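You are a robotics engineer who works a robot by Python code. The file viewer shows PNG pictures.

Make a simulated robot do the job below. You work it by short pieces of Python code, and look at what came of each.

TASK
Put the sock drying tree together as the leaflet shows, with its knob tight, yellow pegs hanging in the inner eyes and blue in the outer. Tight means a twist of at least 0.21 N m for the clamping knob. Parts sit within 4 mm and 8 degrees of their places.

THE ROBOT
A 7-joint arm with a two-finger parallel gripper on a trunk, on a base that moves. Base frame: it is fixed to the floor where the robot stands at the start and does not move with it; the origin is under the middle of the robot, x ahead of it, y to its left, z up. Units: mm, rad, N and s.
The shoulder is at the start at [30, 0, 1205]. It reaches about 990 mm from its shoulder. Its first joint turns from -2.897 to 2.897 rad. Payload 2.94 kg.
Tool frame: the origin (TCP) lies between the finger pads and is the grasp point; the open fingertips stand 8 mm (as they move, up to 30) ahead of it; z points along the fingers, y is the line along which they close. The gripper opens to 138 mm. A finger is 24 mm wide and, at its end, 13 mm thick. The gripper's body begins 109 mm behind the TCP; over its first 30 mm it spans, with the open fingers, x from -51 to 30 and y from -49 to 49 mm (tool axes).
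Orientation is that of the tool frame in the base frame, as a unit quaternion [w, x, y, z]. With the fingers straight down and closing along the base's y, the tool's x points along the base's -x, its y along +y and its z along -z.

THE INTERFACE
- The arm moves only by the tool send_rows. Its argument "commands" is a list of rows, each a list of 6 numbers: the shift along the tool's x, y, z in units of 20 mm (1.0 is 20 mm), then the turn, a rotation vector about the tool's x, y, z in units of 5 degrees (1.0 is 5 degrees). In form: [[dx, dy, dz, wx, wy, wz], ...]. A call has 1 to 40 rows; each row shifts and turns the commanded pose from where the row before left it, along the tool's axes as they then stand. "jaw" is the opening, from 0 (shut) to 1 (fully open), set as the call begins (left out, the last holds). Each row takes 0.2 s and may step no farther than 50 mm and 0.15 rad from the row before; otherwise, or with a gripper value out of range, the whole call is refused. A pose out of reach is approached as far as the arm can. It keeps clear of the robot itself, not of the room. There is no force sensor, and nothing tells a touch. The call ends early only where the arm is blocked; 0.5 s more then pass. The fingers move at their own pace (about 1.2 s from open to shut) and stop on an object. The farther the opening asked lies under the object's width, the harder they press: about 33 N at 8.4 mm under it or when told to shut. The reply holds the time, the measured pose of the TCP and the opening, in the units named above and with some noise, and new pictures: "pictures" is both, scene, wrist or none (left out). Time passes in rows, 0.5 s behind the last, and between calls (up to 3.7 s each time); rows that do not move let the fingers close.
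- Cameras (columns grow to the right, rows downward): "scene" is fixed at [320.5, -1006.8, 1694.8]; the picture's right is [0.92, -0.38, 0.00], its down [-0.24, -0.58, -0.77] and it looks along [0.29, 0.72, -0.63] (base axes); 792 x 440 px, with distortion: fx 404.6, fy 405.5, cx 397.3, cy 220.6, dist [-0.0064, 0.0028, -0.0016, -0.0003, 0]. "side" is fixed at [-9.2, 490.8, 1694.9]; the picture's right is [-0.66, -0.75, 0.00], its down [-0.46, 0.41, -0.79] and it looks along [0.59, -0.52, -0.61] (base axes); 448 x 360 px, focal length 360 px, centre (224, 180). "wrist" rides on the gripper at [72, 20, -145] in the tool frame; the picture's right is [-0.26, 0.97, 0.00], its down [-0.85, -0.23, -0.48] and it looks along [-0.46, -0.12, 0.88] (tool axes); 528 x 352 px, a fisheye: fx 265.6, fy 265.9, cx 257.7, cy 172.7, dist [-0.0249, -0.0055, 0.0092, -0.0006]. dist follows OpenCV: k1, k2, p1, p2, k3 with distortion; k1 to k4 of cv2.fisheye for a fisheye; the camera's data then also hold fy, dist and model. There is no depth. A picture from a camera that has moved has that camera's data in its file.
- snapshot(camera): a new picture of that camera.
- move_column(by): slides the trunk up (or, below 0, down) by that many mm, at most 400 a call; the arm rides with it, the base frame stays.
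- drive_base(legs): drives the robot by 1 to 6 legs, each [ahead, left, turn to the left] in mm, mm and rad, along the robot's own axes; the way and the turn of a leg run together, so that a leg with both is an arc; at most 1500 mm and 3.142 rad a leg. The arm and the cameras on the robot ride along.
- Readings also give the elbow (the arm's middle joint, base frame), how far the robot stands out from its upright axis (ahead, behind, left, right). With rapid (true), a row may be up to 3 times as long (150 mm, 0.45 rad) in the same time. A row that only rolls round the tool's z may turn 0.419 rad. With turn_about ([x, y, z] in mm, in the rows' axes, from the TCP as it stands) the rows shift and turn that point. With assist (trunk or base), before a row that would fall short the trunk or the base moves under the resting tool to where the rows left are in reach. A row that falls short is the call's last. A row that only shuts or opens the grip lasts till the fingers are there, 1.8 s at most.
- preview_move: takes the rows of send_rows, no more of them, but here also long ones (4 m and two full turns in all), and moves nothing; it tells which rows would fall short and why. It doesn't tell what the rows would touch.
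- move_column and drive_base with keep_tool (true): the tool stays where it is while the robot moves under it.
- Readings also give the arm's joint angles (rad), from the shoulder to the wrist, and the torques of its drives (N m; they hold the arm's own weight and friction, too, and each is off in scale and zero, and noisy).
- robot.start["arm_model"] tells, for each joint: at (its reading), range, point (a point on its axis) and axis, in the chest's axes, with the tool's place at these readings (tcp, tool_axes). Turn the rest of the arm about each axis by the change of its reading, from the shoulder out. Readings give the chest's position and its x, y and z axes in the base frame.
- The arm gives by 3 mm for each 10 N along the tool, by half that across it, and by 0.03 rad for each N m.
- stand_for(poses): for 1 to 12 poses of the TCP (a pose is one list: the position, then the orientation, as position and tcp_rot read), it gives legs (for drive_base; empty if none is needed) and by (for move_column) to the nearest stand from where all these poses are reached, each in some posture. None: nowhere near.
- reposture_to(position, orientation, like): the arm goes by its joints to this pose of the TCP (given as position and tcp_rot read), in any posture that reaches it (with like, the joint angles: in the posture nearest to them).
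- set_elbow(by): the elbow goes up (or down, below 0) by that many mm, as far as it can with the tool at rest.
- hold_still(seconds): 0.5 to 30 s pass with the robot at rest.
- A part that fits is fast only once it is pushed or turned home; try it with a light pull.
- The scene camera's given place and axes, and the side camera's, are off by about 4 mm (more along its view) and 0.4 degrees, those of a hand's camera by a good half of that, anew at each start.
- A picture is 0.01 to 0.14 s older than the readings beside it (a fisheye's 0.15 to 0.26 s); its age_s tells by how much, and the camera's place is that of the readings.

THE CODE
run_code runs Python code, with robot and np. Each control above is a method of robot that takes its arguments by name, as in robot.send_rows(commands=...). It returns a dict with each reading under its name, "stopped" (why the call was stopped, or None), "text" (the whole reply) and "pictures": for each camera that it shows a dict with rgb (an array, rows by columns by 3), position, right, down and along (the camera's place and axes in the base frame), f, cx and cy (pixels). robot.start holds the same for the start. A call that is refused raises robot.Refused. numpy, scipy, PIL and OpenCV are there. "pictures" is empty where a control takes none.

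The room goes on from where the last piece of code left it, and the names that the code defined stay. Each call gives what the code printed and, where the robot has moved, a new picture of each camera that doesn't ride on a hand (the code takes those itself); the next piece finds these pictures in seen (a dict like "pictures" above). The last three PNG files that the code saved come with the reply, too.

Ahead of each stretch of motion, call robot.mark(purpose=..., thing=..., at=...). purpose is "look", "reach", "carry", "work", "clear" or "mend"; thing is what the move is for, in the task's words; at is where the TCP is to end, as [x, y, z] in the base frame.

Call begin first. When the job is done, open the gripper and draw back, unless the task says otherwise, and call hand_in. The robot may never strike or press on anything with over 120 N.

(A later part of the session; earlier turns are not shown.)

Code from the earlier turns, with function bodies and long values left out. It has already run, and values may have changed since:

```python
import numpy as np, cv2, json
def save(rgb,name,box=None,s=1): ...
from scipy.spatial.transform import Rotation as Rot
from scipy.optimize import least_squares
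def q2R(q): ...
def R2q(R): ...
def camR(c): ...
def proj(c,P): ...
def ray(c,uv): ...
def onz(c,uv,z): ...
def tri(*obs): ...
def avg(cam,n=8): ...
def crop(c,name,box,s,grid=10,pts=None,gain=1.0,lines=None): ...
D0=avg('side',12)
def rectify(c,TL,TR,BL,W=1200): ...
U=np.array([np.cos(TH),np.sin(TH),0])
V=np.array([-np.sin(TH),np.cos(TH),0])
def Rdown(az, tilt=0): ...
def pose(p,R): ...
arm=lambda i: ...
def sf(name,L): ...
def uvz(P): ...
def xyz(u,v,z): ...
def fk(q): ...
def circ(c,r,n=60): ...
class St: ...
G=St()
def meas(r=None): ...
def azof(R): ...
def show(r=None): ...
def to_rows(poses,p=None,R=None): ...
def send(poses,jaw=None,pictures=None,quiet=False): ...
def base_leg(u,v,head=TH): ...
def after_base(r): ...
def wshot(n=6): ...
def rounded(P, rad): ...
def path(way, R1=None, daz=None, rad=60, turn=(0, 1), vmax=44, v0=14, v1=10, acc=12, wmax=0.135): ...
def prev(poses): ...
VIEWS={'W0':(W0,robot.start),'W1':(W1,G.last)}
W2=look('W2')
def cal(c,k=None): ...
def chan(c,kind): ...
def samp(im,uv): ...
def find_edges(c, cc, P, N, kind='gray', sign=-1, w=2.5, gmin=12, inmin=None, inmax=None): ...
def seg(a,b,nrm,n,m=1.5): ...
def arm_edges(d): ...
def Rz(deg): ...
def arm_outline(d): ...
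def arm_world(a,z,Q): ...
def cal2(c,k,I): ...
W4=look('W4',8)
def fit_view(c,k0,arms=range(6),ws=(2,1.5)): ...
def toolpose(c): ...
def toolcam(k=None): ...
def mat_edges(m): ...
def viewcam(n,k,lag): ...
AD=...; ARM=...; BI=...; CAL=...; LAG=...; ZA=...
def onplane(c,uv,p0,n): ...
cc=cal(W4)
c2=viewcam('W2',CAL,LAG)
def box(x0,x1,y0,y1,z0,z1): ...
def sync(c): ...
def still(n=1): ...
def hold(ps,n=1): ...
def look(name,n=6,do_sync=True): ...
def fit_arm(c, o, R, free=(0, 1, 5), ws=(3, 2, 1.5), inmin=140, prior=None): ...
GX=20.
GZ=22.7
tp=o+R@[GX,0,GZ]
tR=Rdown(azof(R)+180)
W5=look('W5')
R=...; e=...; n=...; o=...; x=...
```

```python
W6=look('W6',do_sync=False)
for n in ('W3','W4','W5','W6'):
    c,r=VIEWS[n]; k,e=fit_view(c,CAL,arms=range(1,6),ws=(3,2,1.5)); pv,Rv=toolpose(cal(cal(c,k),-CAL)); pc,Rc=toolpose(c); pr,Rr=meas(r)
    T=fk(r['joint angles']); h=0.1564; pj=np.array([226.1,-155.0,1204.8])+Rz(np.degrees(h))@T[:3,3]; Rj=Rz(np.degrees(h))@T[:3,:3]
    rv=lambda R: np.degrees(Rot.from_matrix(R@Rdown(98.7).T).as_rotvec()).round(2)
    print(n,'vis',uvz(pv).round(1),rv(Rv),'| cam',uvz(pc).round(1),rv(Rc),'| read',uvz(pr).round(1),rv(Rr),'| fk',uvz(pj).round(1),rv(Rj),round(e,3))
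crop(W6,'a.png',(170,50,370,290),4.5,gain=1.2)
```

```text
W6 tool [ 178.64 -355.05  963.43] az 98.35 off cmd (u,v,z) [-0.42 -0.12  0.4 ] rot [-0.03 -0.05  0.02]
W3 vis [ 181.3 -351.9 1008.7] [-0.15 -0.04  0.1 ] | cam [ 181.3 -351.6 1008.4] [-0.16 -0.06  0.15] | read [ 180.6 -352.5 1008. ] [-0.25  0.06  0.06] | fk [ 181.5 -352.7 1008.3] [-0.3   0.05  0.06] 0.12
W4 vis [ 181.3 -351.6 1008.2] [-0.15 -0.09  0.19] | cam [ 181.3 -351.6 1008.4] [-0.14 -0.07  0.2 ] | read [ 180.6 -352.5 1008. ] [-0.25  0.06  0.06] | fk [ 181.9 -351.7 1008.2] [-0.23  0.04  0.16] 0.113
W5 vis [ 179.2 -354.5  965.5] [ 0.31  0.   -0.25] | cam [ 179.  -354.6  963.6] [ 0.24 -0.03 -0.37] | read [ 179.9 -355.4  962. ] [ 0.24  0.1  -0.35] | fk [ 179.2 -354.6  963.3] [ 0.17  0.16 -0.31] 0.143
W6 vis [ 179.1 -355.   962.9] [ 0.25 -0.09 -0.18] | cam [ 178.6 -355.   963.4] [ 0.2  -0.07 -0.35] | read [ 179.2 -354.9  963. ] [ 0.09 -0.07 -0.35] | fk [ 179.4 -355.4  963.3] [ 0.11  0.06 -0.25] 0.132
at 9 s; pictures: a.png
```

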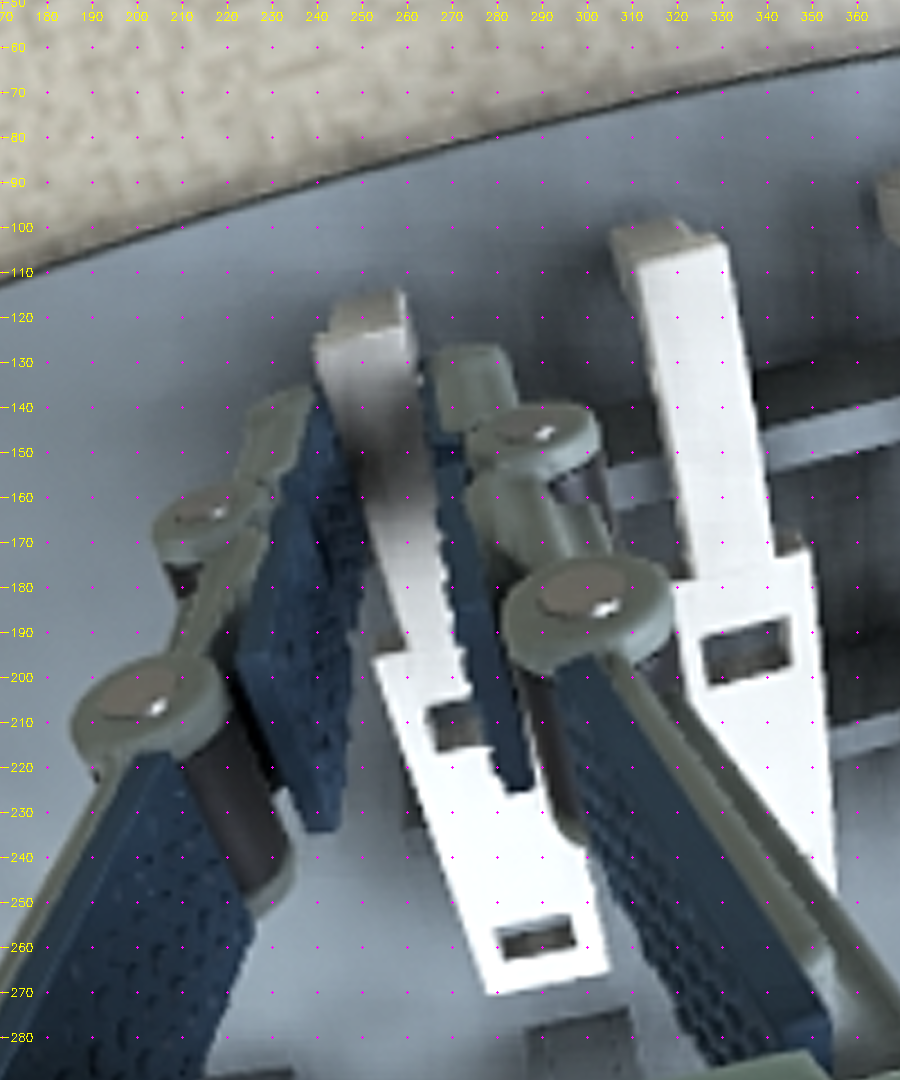

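```python
print([ (round(l[2]['time_s'],1)) for l in G.log])
def tail(ps,fr=(0.3,0.08)):
    # ease the last step out so that the picture behind the move is settled
    pa,Ra=ps[-2] if len(ps)>1 else (G.cp,G.cR); pb,Rb=ps[-1]; w=Rot.from_matrix(Rb.T@Ra).as_rotvec()
    return ps[:-1]+[(pb+(pa-pb)*f,Rb@Rot.from_rotvec(w*f).as_matrix()) for f in fr]+[ps[-1]]
def in_hand(c,oT,RT,free=(0,1,2,5),prior=(5,5,1,3),ws=(3,2,1.5),inmin=110):
    p,R=toolpose(c); o,R2,x,n,e=fit_arm(c,p+R@oT,R@RT,free=free,prior=prior,ws=ws,inmin=inmin)
    return R.T@(o-p),R.T@R2,x,n,e
RT0=np.diag([-1.,1,-1]); oT0=np.array([GX,0,GZ])
for fr,pr in (((0,1,2,5),(5,5,1,3)),((0,1,2,3,4,5),(5,5,2,1,1,3))):
    oT,RT,x,n,e=in_hand(W6,oT0,RT0,fr,pr); print(oT.round(2),x.round(2),n,round(e,3))
sync(W6)
HUB=np.array([563.9,336.7,1045.5]); HA=-83.2
def sock(k,r=30.): a=np.radians(HA+60*k); return HUB+r*np.array([np.cos(a),np.sin(a),0])
tp=sock(0,43)+[0,0,115]
robot.mark(purpose='carry',thing='first arm of the tree',at=(sock(0,43)+[0,0,30.4]).tolist())
ps=tail(path([G.cp+[0,0,110],xyz(130,60,1170),tp],Rdown(HA+180),rad=[75,150],v0=8)); print(len(ps)); prev(ps)
send(ps); W7=look('W7')
oT,RT,x,n,e=in_hand(W7,oT0,RT0); print(oT.round(2),x.round(2),n,round(e,3))
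crop(W7,'a.png',(0,0,528,352),2.4,grid=20)
```

```text
[4.3, 6.2, 7.9, 8.6]
[19.85  0.14 21.79] [0.15 0.14 0.91 0.04] 100 0.159
[19.7   0.06 22.21] [ 0.3   0.06  0.49  0.12 -0.13  0.07] 100 0.139
22
preview: every row is in reach
t 13.3 stop None p [ 566.6  294.3 1159.8] uv [ 99.5 282.5] az 97.3 open 13.8 | err [-2.4  0.3 -0.7] [-0.09  0.08  0.49]
   q [-0.696, 0.492, 0.155, 1.396, -0.077, 1.262, 2.457] tq [0.06, -16.84, 1.22, -8.46, -0.14, -0.18, 0.01] base [225.2, -157.3, 0.159] chest [226.2, -155.1, 1205.2]
W7 tool [  99.11  282.89 1158.75] az 97.24 off cmd (u,v,z) [-2.69  1.04 -1.75] rot [-0.2  -0.04  0.44]
[19.36  1.16 22.08] [ 0.64  1.16  0.62 -0.46] 45 0.176
at 13 s; pictures: scene, side, a.png
```

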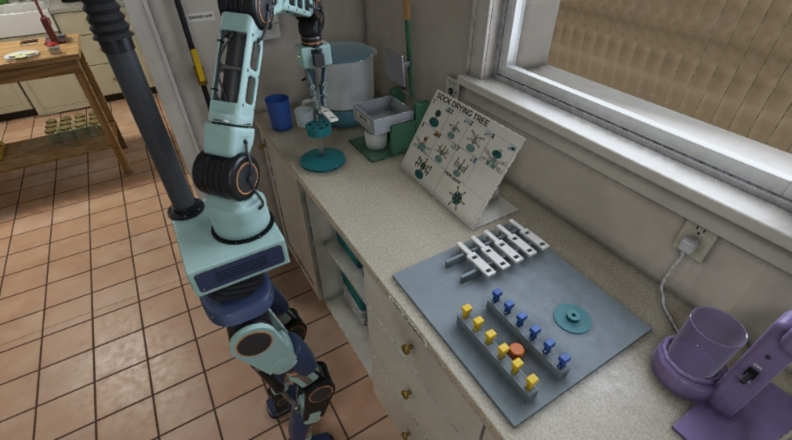

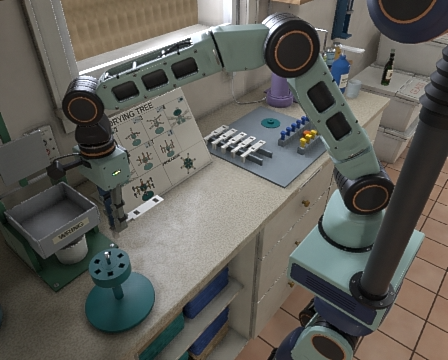

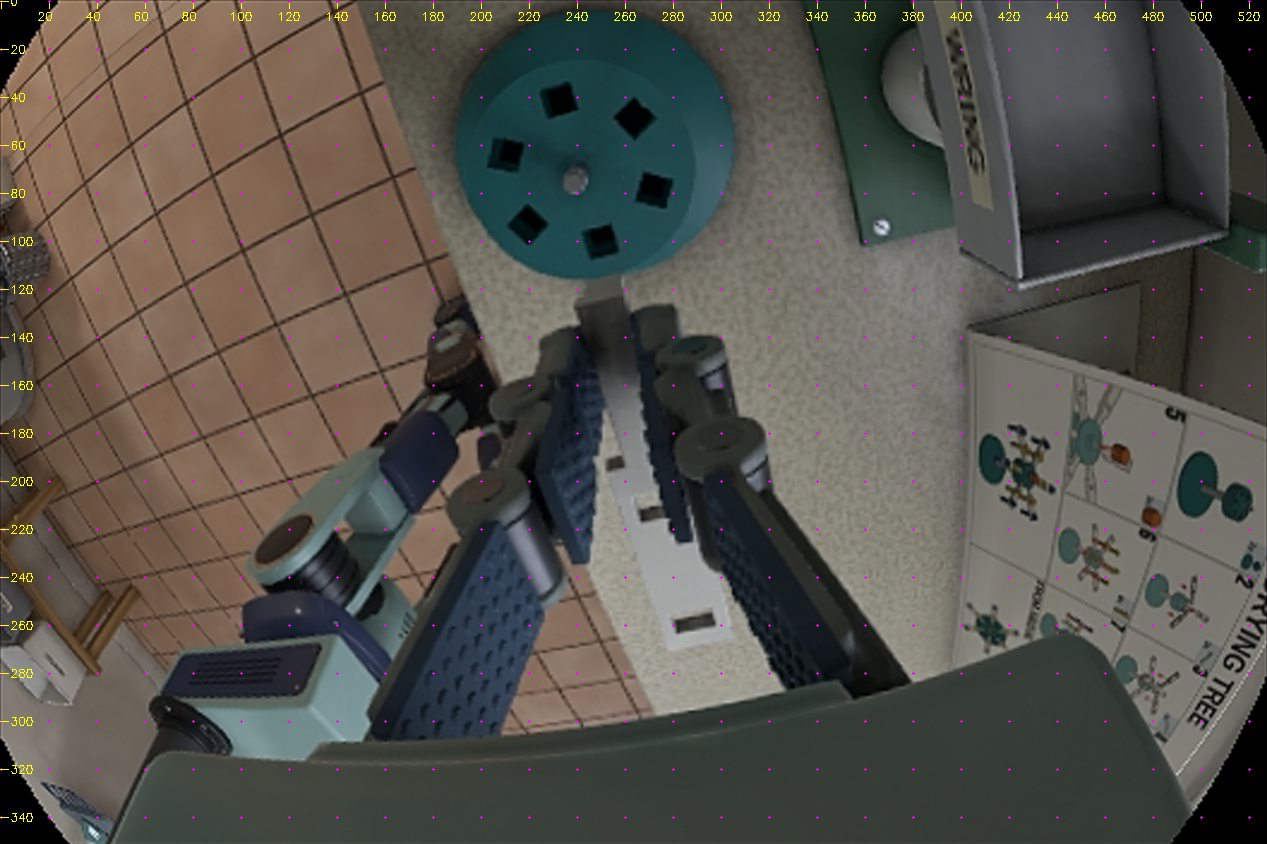

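```python
crop(W7,'a.png',(185,0,315,150),7,gain=2.0,grid=10)
crop(W7,'b.png',(215,100,325,280),6,gain=1.6,grid=10)
c=cal(W7); TLw=xyz(478,140,1162); TRw=xyz(478,-283,1162); BLw=xyz(329,140,901)
save(np.clip(rectify(c,TLw,TRw,BLw)*1.8,0,255),'c.png')
```

```text
at 13 s; pictures: a.png, b.png, c.png
```

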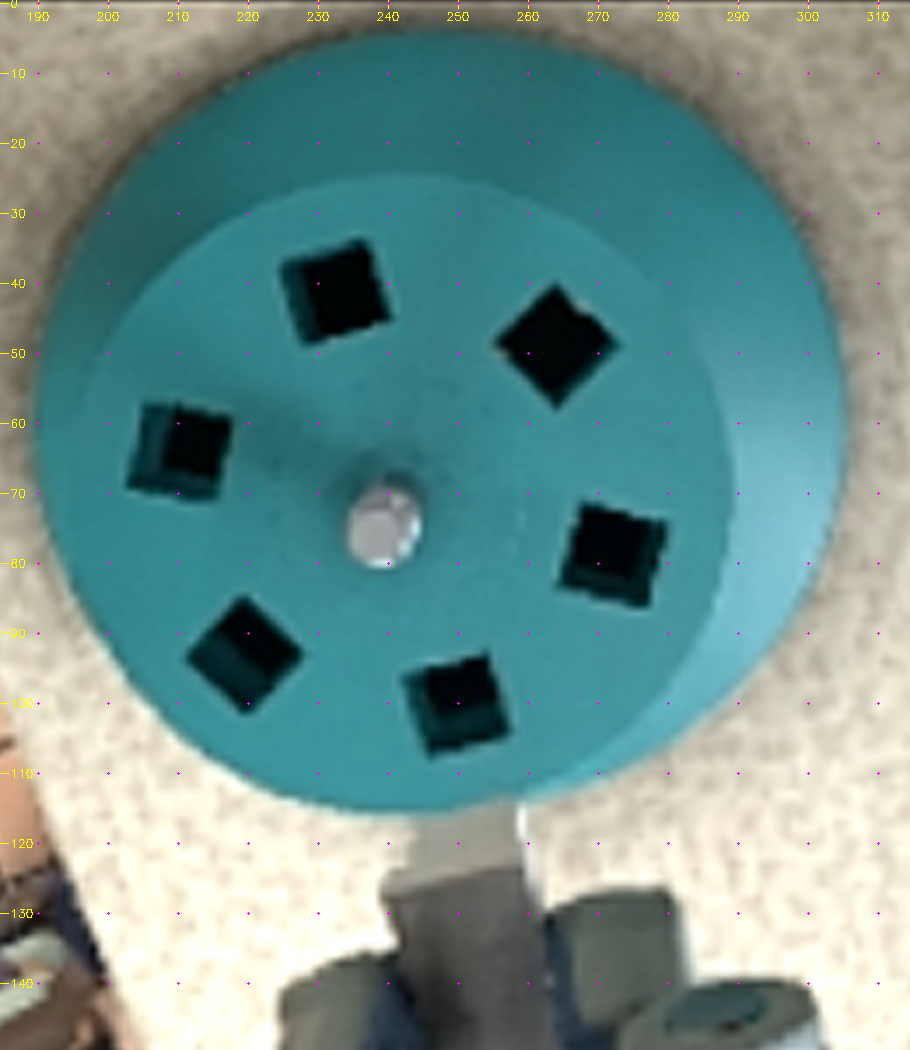

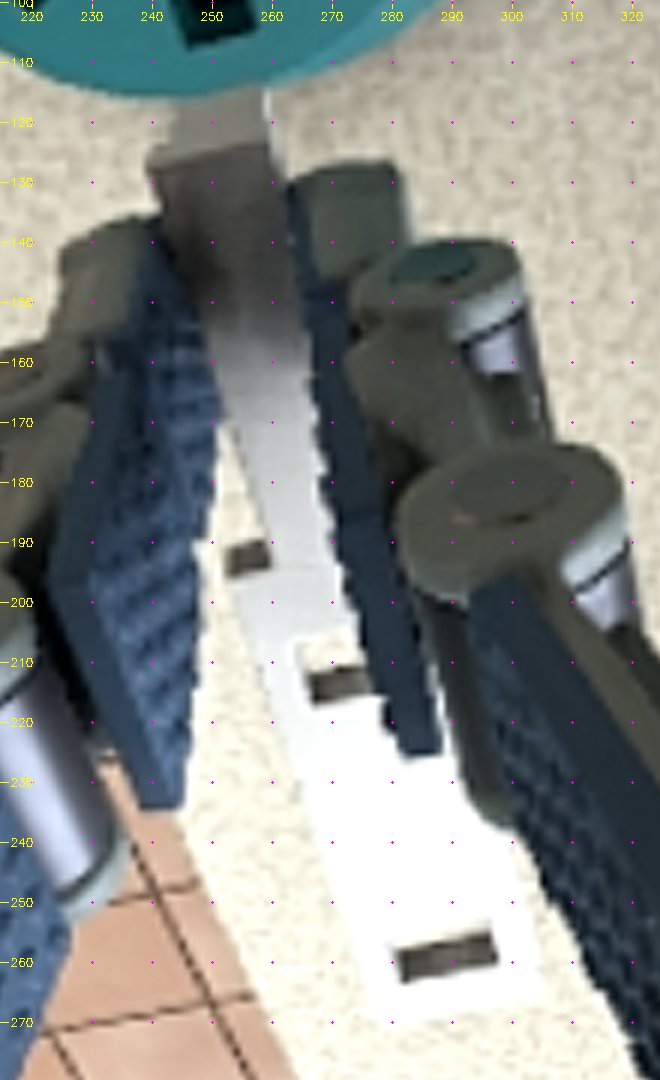

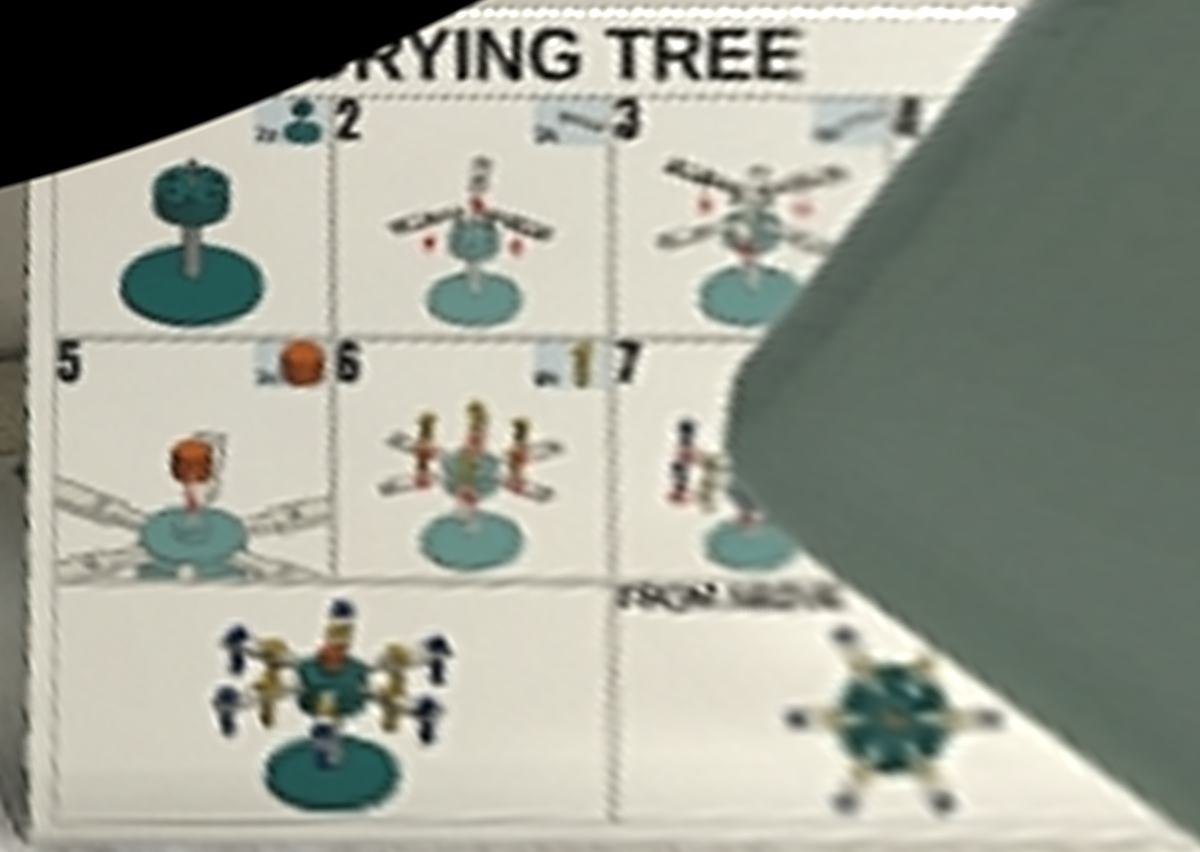

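```python
HD=np.array([30.,12.,12.])  # socket radius, radial side, tangential side
def hub_edges(d,ks=range(6)):
    r,a,b=d; PP=[];NN=[]
    for k in ks:
        R=Rz(60*k)
        for s in (1,-1):
            for P,N in (seg((r+s*a/2,-b/2,0),(r+s*a/2,b/2,0),(-s,0,0),7,2),seg((r-a/2,s*b/2,0),(r+a/2,s*b/2,0),(0,-s,0),7,2)):
                PP.append(P@R.T); NN.append(N@R.T)
    return np.vstack(PP),np.vstack(NN)
def hub_outline(d):
    r,a,b=d; return [np.array([(r-a/2,-b/2,0),(r+a/2,-b/2,0),(r+a/2,b/2,0),(r-a/2,b/2,0),(r-a/2,-b/2,0)])@Rz(60*k).T for k in range(6)]
def fit_hub(cs,hub,ha,d,free,ws=(4,2.5,1.5),ks=range(6)):
    x0=np.r_[hub,ha,d]; free=list(free); x=x0[free].copy()
    def un(x): y=x0.copy(); y[free]=x; return y
    ccs=[cal(c) for c in cs]
    for w in ws:
        y=un(x); P,N=hub_edges(y[4:],ks); R=Rz(y[3])
        E=[find_edges(c,cc,y[:3]+P@R.T,N@R.T,kind='g',w=w,gmin=8,inmin=25,inmax=150) for c,cc in zip(cs,ccs)]
        def f(x):
            y=un(x); P,N=hub_edges(y[4:],ks); Pw=y[:3]+P@Rz(y[3]).T
            return np.concatenate([np.sum((proj(cc,Pw[ok])-uv[ok])*nn[ok],1) for cc,(ok,uv,nn) in zip(ccs,E)])
        s=least_squares(f,x,loss='cauchy',f_scale=0.3); x=s.x
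    y=un(x); return y[:3],y[3],y[4:],len(s.fun),float(np.median(np.abs(s.fun)))
cc=cal(W7)
Q=onz(cc,[(249.7,100.4),(219.6,93),(210.2,64),(232.7,41.2),(264.2,49),(272,78.7)],1045.5); print(Q.round(1),Q.mean(0))
HUB=Q.mean(0)
HUB,HA,HD,n,e=fit_hub([W7],HUB,HA,HD,(0,1,3,4,5,6)); print(HUB.round(2),HA.round(2),HD.round(2),n,e)
# in-hand pose again, on the blue channel with either polarity
def fit_arm(c,o,R,free=(0,1,5),ws=(3,2,1.5),inmin=140,prior=None,kind='gray',sign=-1,gmin=15,bias=None):
    cc=cal(c); P,N=arm_edges(AD); x=np.zeros(len(free)); free=list(free); b=BI if bias is None else bias
    def T(x):
        k=np.zeros(6); k[free]=x; return o+R@k[:3],R@Rot.from_rotvec(np.radians(k[3:])).as_matrix()
    for w in ws:
        o2,R2=T(x); ok,uv,nn=find_edges(c,cc,o2+P@R2.T,N@R2.T,kind=kind,sign=sign,w=w,gmin=gmin,inmin=inmin)
        def f(x):
            o2,R2=T(x); r=np.sum((proj(cc,o2+P[ok]@R2.T)-uv[ok])*nn[ok],1)+b
            return r if prior is None else np.r_[r,x/np.array(prior)*0.3]
        s=least_squares(f,x,loss='cauchy',f_scale=0.25); x=s.x
    return T(x)+(x,int(ok.sum()),float(np.median(np.abs(s.fun))))
oT,RT,x,n,e=in_hand(W6,oT0,RT0); print(oT.round(2),x.round(2))
tc=toolcam(); TEN=box(2,12,-5,5,-7.5,-32)
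Ls=[proj(tc,oT+o@RT.T) for o in arm_outline(AD)+TEN]
crop(W7,'a.png',(225,85,315,280),5.5,gain=1.3,grid=10,lines=Ls+[proj(cc,HUB+o@Rz(HA).T) for o in hub_outline(HD)])
crop(W7,'b.png',(235,105,275,145),22,gain=1.5,grid=5,lines=Ls)
crop(W6,'c.png',(235,105,275,145),22,gain=1.2,grid=5,lines=Ls)
```

```text
[[ 561.   309.3 1045.5]
 [ 533.1  321.2 1045.5]
 [ 529.2  351.3 1045.5]
 [ 553.8  369.5 1045.5]
 [ 581.7  357.6 1045.5]
 [ 585.1  327.8 1045.5]] [ 557.31953246  339.45863551 1045.5       ]
[ 557.21  339.41 1045.5 ] -82.76 [30.4  12.3  12.42] 168 0.14271979610785546
[19.85  0.14 21.79] [0.15 0.14 0.91 0.04]
at 13 s; pictures: a.png, b.png, c.png
```

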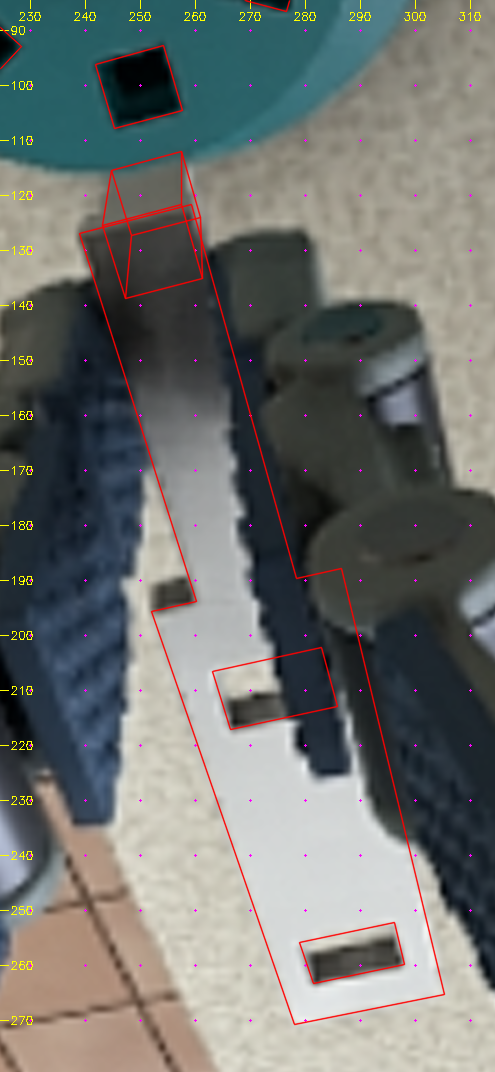

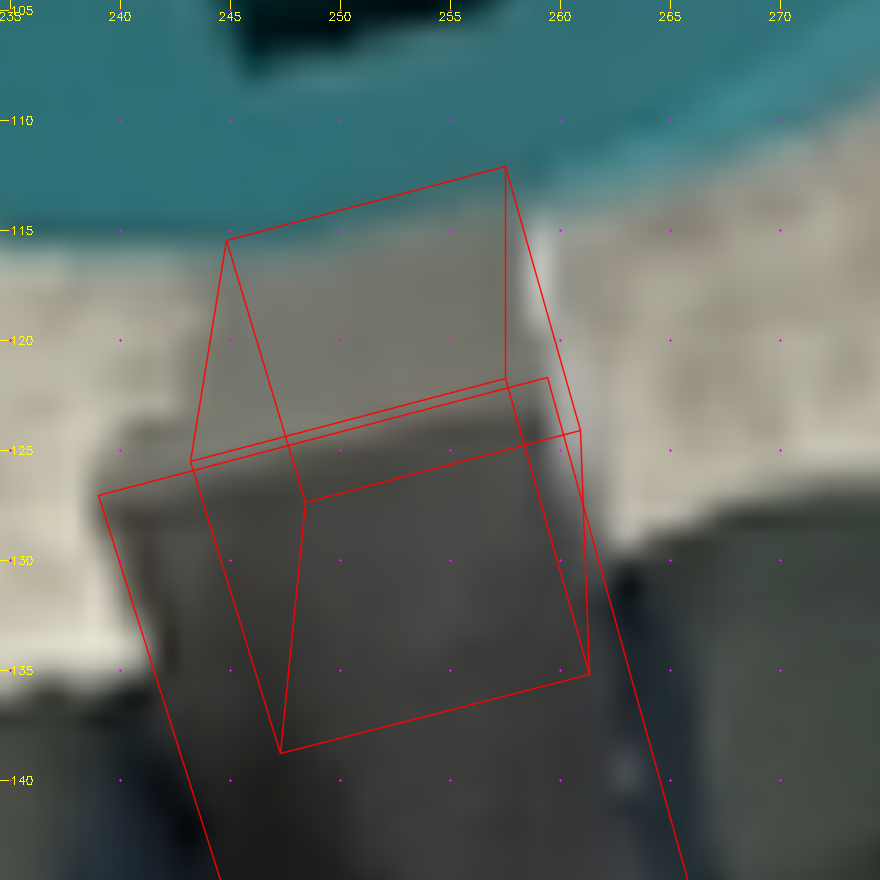

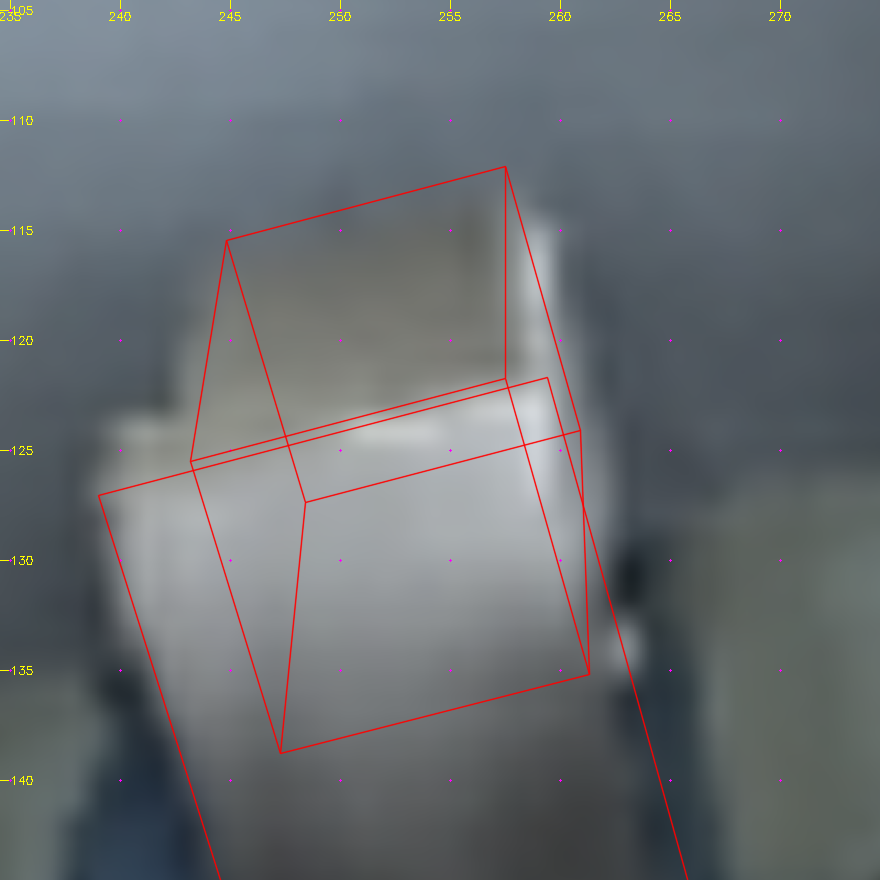

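```python
HUB,HA,HD,n,e=fit_hub([W7],HUB,HA,np.array([30,12.2,12.2]),(0,1,2,3,5,6)); print(HUB.round(2),HA.round(2),HD.round(2),n,e)
TX=7.0; TL=32.; THK=7.5
def arm_target(k,h,oT,RT,level=True):
    # tool pose with the tenon's end h mm above the hub's top, over socket k
    Ra=Rz(HA+60*k); R=Ra@RT.T
    if level: R=Rdown(azof(R))
    tip=sock(k,HD[0])+[0,0,h]
    return tip-R@(oT+RT@[TX,0,-TL]),R
tp,tR=arm_target(0,12,oT,RT)
ps=tail(path([tp],tR,v0=12,v1=6,acc=8)); print(len(ps))
send(ps); W8=look('W8')
for cs in ([W8],[W7]):
    print(fit_hub(cs,HUB,HA,HD,(0,1,2,3,5,6)))
print(fit_hub([W7,W8],HUB,HA,HD,(0,1,2,3,4,5,6)))
cc=cal(W8)
crop(W8,'a.png',(180,20,320,160),7,gain=1.8,grid=10,lines=Ls+[proj(cc,HUB+o@Rz(HA).T) for o in hub_outline(HD)])
crop(W8,'b.png',(230,95,280,145),18,gain=1.8,grid=5)
D1=avg('side',8); crop(D1,'c.png',(80,210,170,290),11,gain=1.3,grid=5)
```

```text
[ 557.46  339.77 1048.81] -82.76 [30.   12.14 12.26] 168 0.14306938746707312
6
t 14.8 stop None p [ 563.5  296.8 1115.9] uv [ 96.8 285.4] az 96.8 open 13.8 | err [ 0.8 -0.4  1.3] [-0.16 -0.01 -0.39]
   q [-0.709, 0.529, 0.147, 1.468, -0.08, 1.154, 2.477] tq [0.15, -16.24, 1.14, -8.09, -0.15, -0.17, 0.02] base [225.2, -157.3, 0.159] chest [226.2, -155.0, 1205.2]
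W8 tool [  96.16  286.15 1115.37] az 96.82 off cmd (u,v,z) [0.09 0.15 0.77] rot [-0.05  0.07 -0.38]
(array([ 557.15278372,  339.5884012 , 1049.71826897]), np.float64(-82.73208571857022), array([30.        , 12.17089212, 12.31550818]), 157, 0.11964863766693418)
(array([ 557.45690164,  339.76727002, 1048.80520114]), np.float64(-82.76045906487408), array([30.        , 12.13748907, 12.25578073]), 168, 0.14303638249257464)
(array([ 557.90543144,  340.67384641, 1057.29622748]), np.float64(-82.73355509659538), array([28.92762891, 11.72279439, 11.84923139]), 325, 0.15062349309834233)
at 15 s; pictures: scene, side, a.png, b.png, c.png
```

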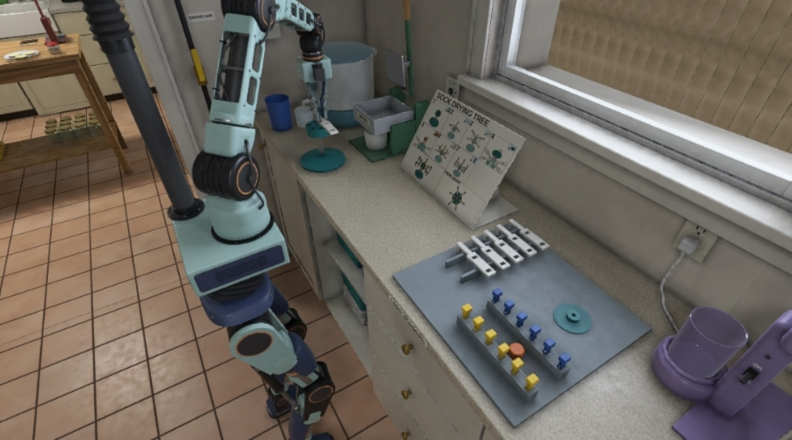

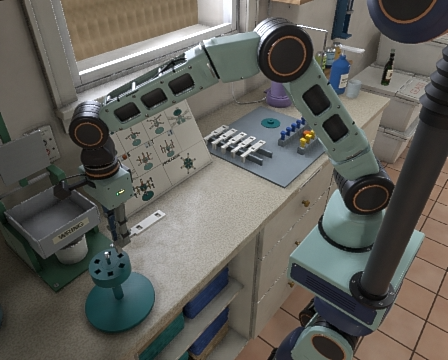

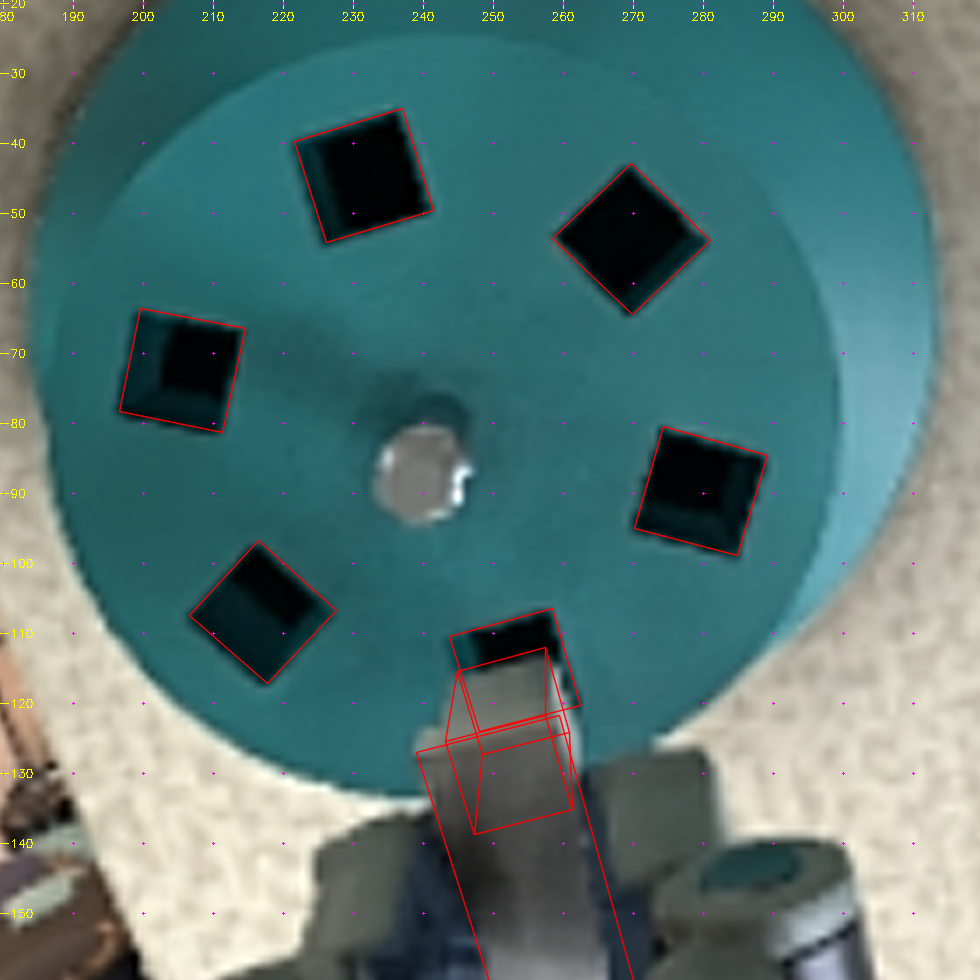

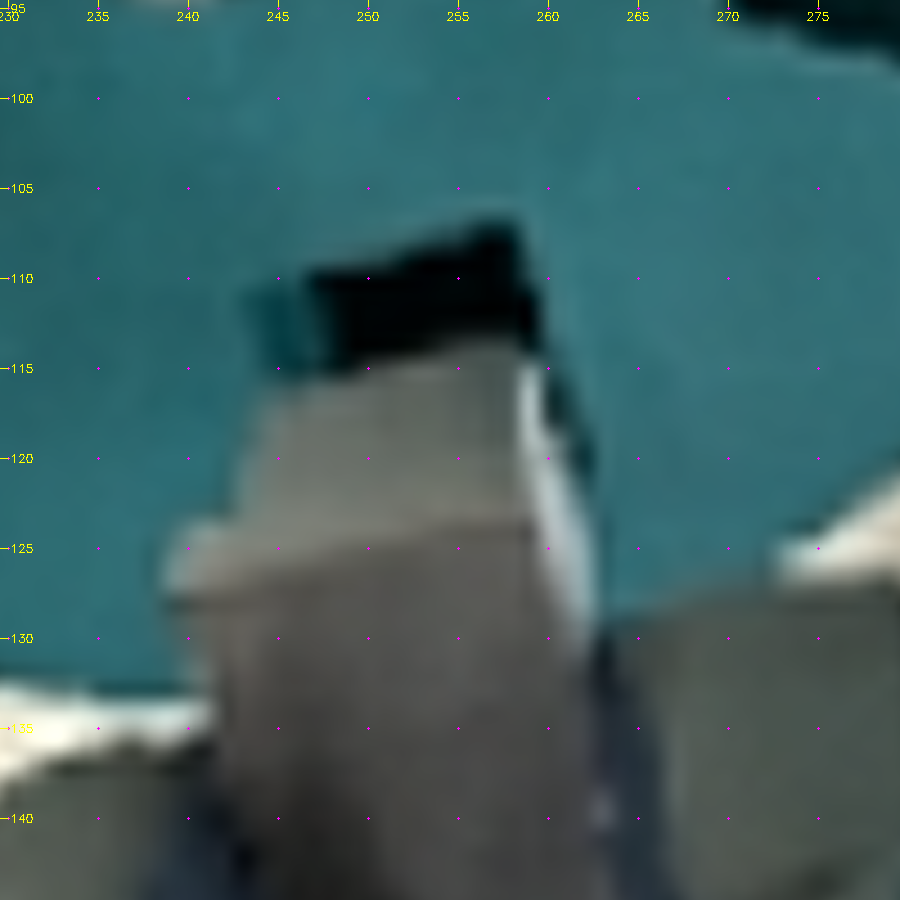

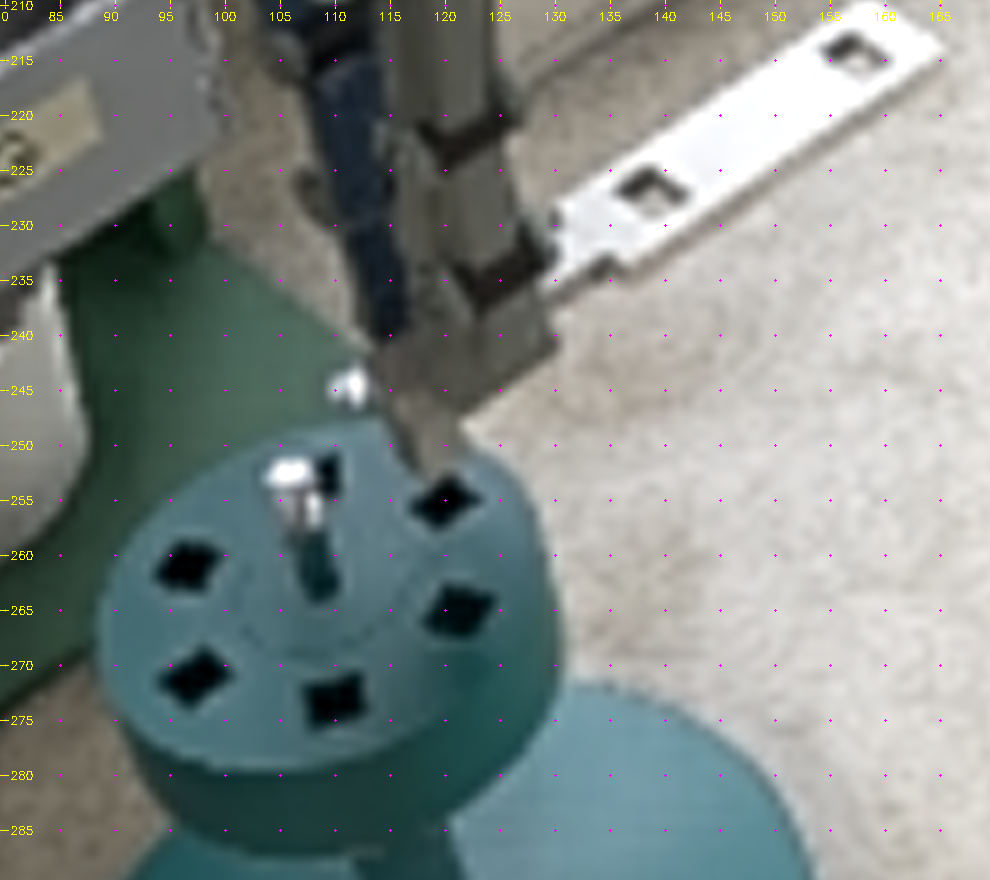

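```python
HUB,HA,HD,n,e=fit_hub([W8],HUB,HA,HD,(0,1,2,3,5,6))
k6,e=fit_view(W6,CAL,arms=range(1,6),ws=(3,2,1.5)); c6=cal(W6,k6)
def side_rect(c,cc,i,y,s=20):
    X,Zz=np.meshgrid(np.arange(-8,24,1/s),np.arange(4,-42,-1/s)); P=np.stack([X,0*X+y,Zz],-1).reshape(-1,3)
    uv=proj(cc,arm_world(ARM[i],ZA,P)).reshape(X.shape+(2,)).astype(np.float32)
    im=np.clip(cv2.remap(c['rgb'].astype(np.float32),uv[...,0],uv[...,1],cv2.INTER_CUBIC)*1.7,0,255).astype(np.uint8)
    for x in range(-6,24,2):
        for z in range(0,-42,-4): cv2.circle(im,(int((x+8)*s),int((4-z)*s)),1 if x%10 else 2,(255,0,0),-1)
    return im
save(np.hstack([side_rect(W6,c6,i,-5.7,11) for i in (2,3,4,5)]),'a.png')
crop(W6,'b.png',(295,65,528,135),5,gain=1.6,grid=10)
```

```text
at 15 s; pictures: a.png, b.png
```

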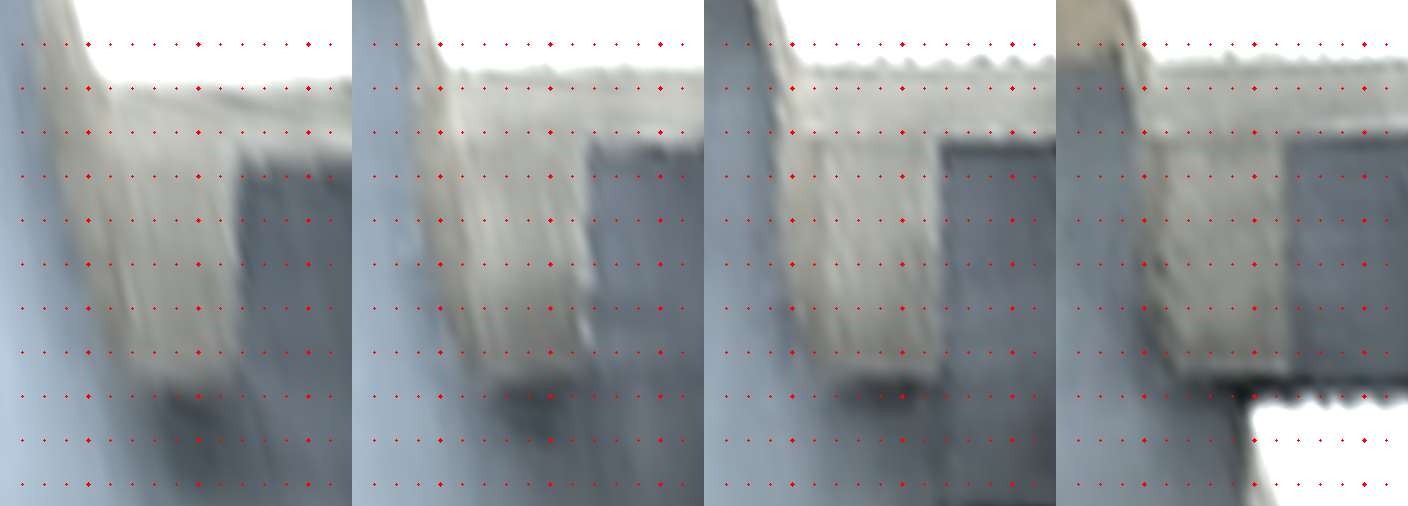

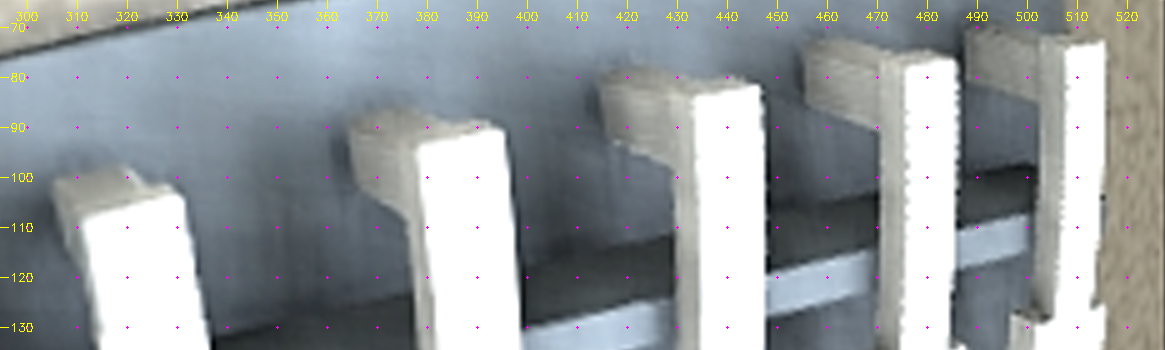

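```python
TX=7.6; TL=30.; THK=7.
def tenon_err(c,k,oT,RT,hub=None,ha=None):
    hub=HUB if hub is None else hub; ha=HA if ha is None else ha
    p,R=toolpose(c); tip=p+R@(oT+RT@[TX,0,-TL]); Ra=Rz(ha+60*k)
    return (Ra.T@(tip-hub)-[HD[0],0,0]).round(2), np.degrees(Rot.from_matrix(Ra.T@R@RT).as_rotvec()).round(2)
print(tenon_err(W8,0,oT,RT))
tp,tR=arm_target(0,-6,oT,RT); tp1,_=arm_target(0,5,oT,RT)
robot.mark(purpose='work',thing='first arm into its socket',at=arm_target(0,-23,oT,RT)[0].tolist())
ps=[(tp1,tR)]+[(tp1+(tp-tp1)*f,tR) for f in (0.35,0.65,0.9,0.98,1)]
send(ps); W9=look('W9',do_sync=False)
h,a,d,n,e=fit_hub([W9],HUB,HA,HD,(0,1,2,3),ks=range(1,6)); print(h.round(2),round(a,2),n,round(e,3))
print(tenon_err(W9,0,oT,RT,h,a))
cc=cal(W9)
crop(W9,'a.png',(180,20,340,280),4.2,gain=1.5,grid=10,lines=Ls[:3]+[proj(cc,HUB+o@Rz(HA).T) for o in hub_outline(HD)])
crop(W9,'b.png',(230,95,280,145),18,gain=1.8,grid=5)
```

```text
(array([ 0.34,  0.41, 13.85]), array([-0.07, -0.04, -0.41]))
t 16.1 stop None p [ 563.8  297.5 1094.6] uv [ 97.2 286.1] az 97.3 open 13.8 | err [ 1.5 -0.2 -0.9] [ 0.33 -0.14  0.07]
   q [-0.709, 0.543, 0.145, 1.506, -0.082, 1.093, 2.47] tq [0.42, -16.54, 1.12, -8.68, -0.11, -0.11, 0.04] base [225.2, -157.3, 0.159] chest [226.2, -155.0, 1205.2]
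W9 tool [  97.43  285.9  1095.69] az 97.39 off cmd (u,v,z) [ 1.65 -0.57  0.18] rot [ 0.37 -0.2   0.16]
[ 558.91  338.69 1048.68] -82.61 140 0.145
(array([-0.9 ,  0.16, -4.71]), array([0.24, 0.34, 0.03]))
at 16 s; pictures: scene, side, a.png, b.png
```

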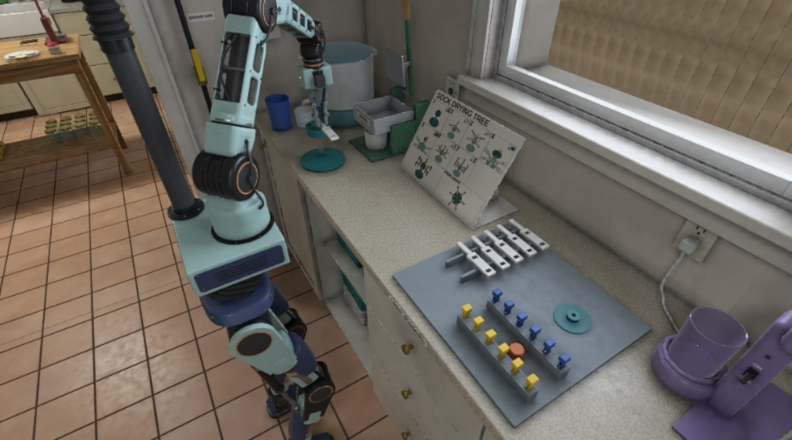

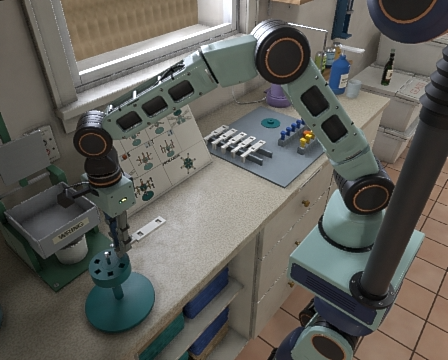

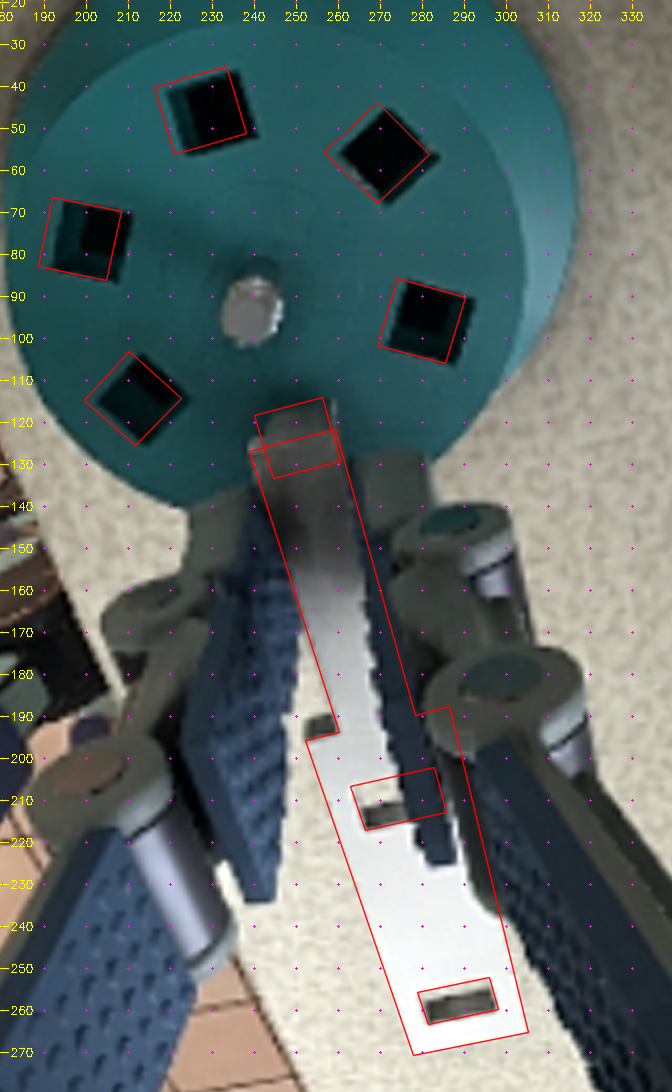

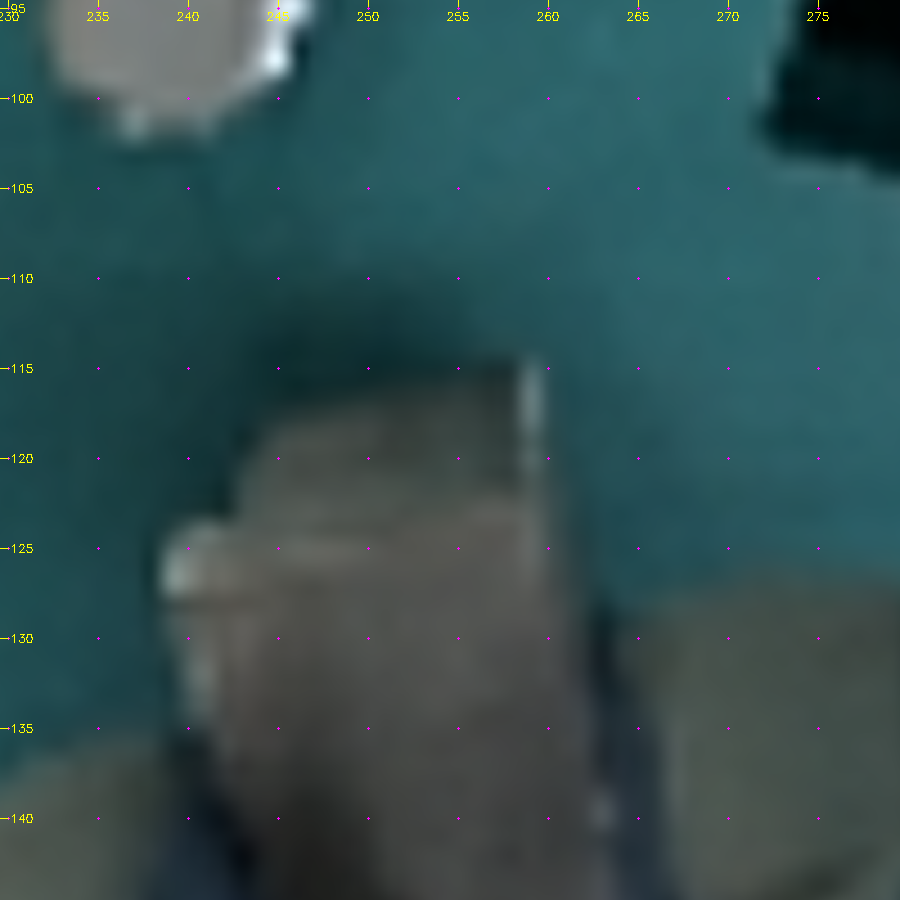

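```python
D2=avg('side',10)
def shift(a,b,box):
    x0,y0,x1,y1=box; A=a['rgb'].mean(2).astype(np.float32); B=b['rgb'].mean(2).astype(np.float32)
    M=np.eye(2,3,dtype=np.float32); m=np.zeros(A.shape,np.uint8); m[y0:y1,x0:x1]=1
    cc_,M=cv2.findTransformECC(A[y0:y1,x0:x1].copy(),B[y0:y1,x0:x1].copy(),M,cv2.MOTION_TRANSLATION,(3,100,1e-6),None,1); return M[:,2].round(2),round(cc_,3)
for nm,bx in (('base',(80,295,160,338)),('hub',(85,262,125,290)),('tray',(30,205,90,262))):
    print(nm,shift(D0,D1,bx),shift(D1,D2,bx))
for n in ('W7','W8','W9'):
    c,r=VIEWS[n]; pc,Rc=toolpose(c); pr,Rr=meas(r)
    T=fk(r['joint angles']); h=0.1564; pj=np.array([226.1,-155.0,1205.2])+Rz(np.degrees(h))@T[:3,3]; Rj=Rz(np.degrees(h))@T[:3,:3]
    rv=lambda R: np.degrees(Rot.from_matrix(R@Rdown(97.2).T).as_rotvec()).round(2)
    print(n,'cam',uvz(pc).round(1),rv(Rc),'| read',uvz(pr).round(1),rv(Rr),'| fk',uvz(pj).round(1),rv(Rj))
print(uvz(tp))
for n in ('W7','W8','W9'):
    c=VIEWS[n][0]; cc=cal(c); u0=proj(cc,[742.7-6,266.5+2,907])[0]; g=c['rgb'].mean(2); x0,y0=int(u0[0]),int(u0[1]); sub=g[y0-9:y0+10,x0-9:x0+10]; m=np.clip(sub-np.percentile(sub,75),0,None); yy,xx=np.mgrid[y0-9:y0+10,x0-9:x0+10]
    uv=((m*xx).sum()/m.sum(),(m*yy).sum()/m.sum()); print(n,np.round(uv,1),onz(cc,uv,908).round(2))
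```

```text
base (array([-0.04,  0.25], dtype=float32), 0.977) (array([0.01, 0.05], dtype=float32), 0.998)
hub (array([-0.07, -0.06], dtype=float32), 0.866) (array([-0.04, -0.02], dtype=float32), 0.976)
tray (array([0.03, 0.03], dtype=float32), 0.994) (array([-0.  , -0.01], dtype=float32), 0.996)
W7 cam [  99.1  282.9 1158.8] [-0.2  -0.04  0.04] | read [  99.5  282.5 1159.8] [-0.09  0.08  0.09] | fk [  99.9  281.2 1159.8] [-0.13  0.06  0.06]
W8 cam [  96.2  286.2 1115.4] [-0.05  0.07 -0.38] | read [  96.8  285.4 1115.9] [-0.16 -0.01 -0.39] | fk [  96.5  285.2 1115.2] [-0.14  0.15 -0.37]
W9 cam [  97.4  285.9 1095.7] [ 0.37 -0.2   0.18] | read [  97.2  286.1 1094.6] [ 0.33 -0.14  0.09] | fk [  96.6  285.5 1095.1] [ 0.33 -0.09  0.14]
[  95.77801601  286.4653927  1095.51305171]
W7 [367.4  96.3] [738.08 266.32 908.  ]
W8 [381.  103.7] [738.12 267.47 908.  ]
W9 [385.8 110. ] [739.32 266.57 908.  ]
at 16 s; pictures: none, as the robot has not moved
```

```python
def jac_force(r,r0):
    # force on the tool (base frame, N) from the change of the drive torques
    q=np.array(r['joint angles']); T=fk(q); J=np.zeros((6,7))
    for i in range(7):
        dq=q.copy(); dq[i]+=1e-5; T2=fk(dq); J[:3,i]=(T2[:3,3]-T[:3,3])/1e-5/1000; J[3:,i]=Rot.from_matrix(T2[:3,:3]@T[:3,:3].T).as_rotvec()/1e-5
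    dt=np.array(r['joint torques'])-np.array(r0['joint torques'])
    F=np.linalg.lstsq(J[:3].T,-dt,rcond=None)[0]; return (Rz(np.degrees(r['robot x, y, heading'][2]))@F).round(1)
r0=G.last
rad=Rz(HA)[:,0]
p0=G.cp.copy(); p1=p0+0.5*rad+[0,0,-18.3-2.5]
ps=[(p0+(p1-p0)*f,G.cR) for f in (0.2,0.45,0.68,0.85,0.95,0.99,1)]
send(ps); W10=look('W10',do_sync=False); print('force',jac_force(G.last,r0))
h,a,d,n,e=fit_hub([W10],HUB,HA,HD,(0,1,2,3),ks=range(1,6)); print(h.round(2),round(a,2),n,round(e,3))
print(tenon_err(W10,0,oT,RT,h,a))
cc=cal(W10)
crop(W10,'a.png',(170,20,340,280),4.2,gain=1.5,grid=10,lines=Ls[:3]+[proj(cc,h+o@Rz(a).T) for o in hub_outline(HD)])
D3=avg('side',8); crop(D3,'c.png',(80,210,170,290),11,gain=1.3,grid=5); print(shift(D2,D3,(80,295,160,338)))
```

```text
t 17.7 stop None p [ 563.5  297.8 1078.6] uv [ 96.9 286.4] az 97.3 open 13.8 | err [1.1 0.6 3.9] [ 0.5  -0.13  0.07]
   q [-0.71, 0.562, 0.141, 1.525, -0.084, 1.052, 2.47] tq [0.18, -10.78, 0.97, -4.66, -0.16, -0.4, 0.01] base [225.2, -157.3, 0.159] chest [224.7, -155.3, 1204.8]
W10 tool [  96.28  286.87 1079.63] az 97.29 off cmd (u,v,z) [0.52 0.91 4.92] rot [ 0.56 -0.33  0.06]
force [ 0.5  0.1 10.9]
[ 557.74  339.69 1050.08] -82.76 139 0.113
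(array([ -0.85,   0.26, -22.12]), array([0.4 , 0.51, 0.09]))
(array([0.06, 0.03], dtype=float32), 0.997)
at 18 s; pictures: scene, side, a.png, c.png
```

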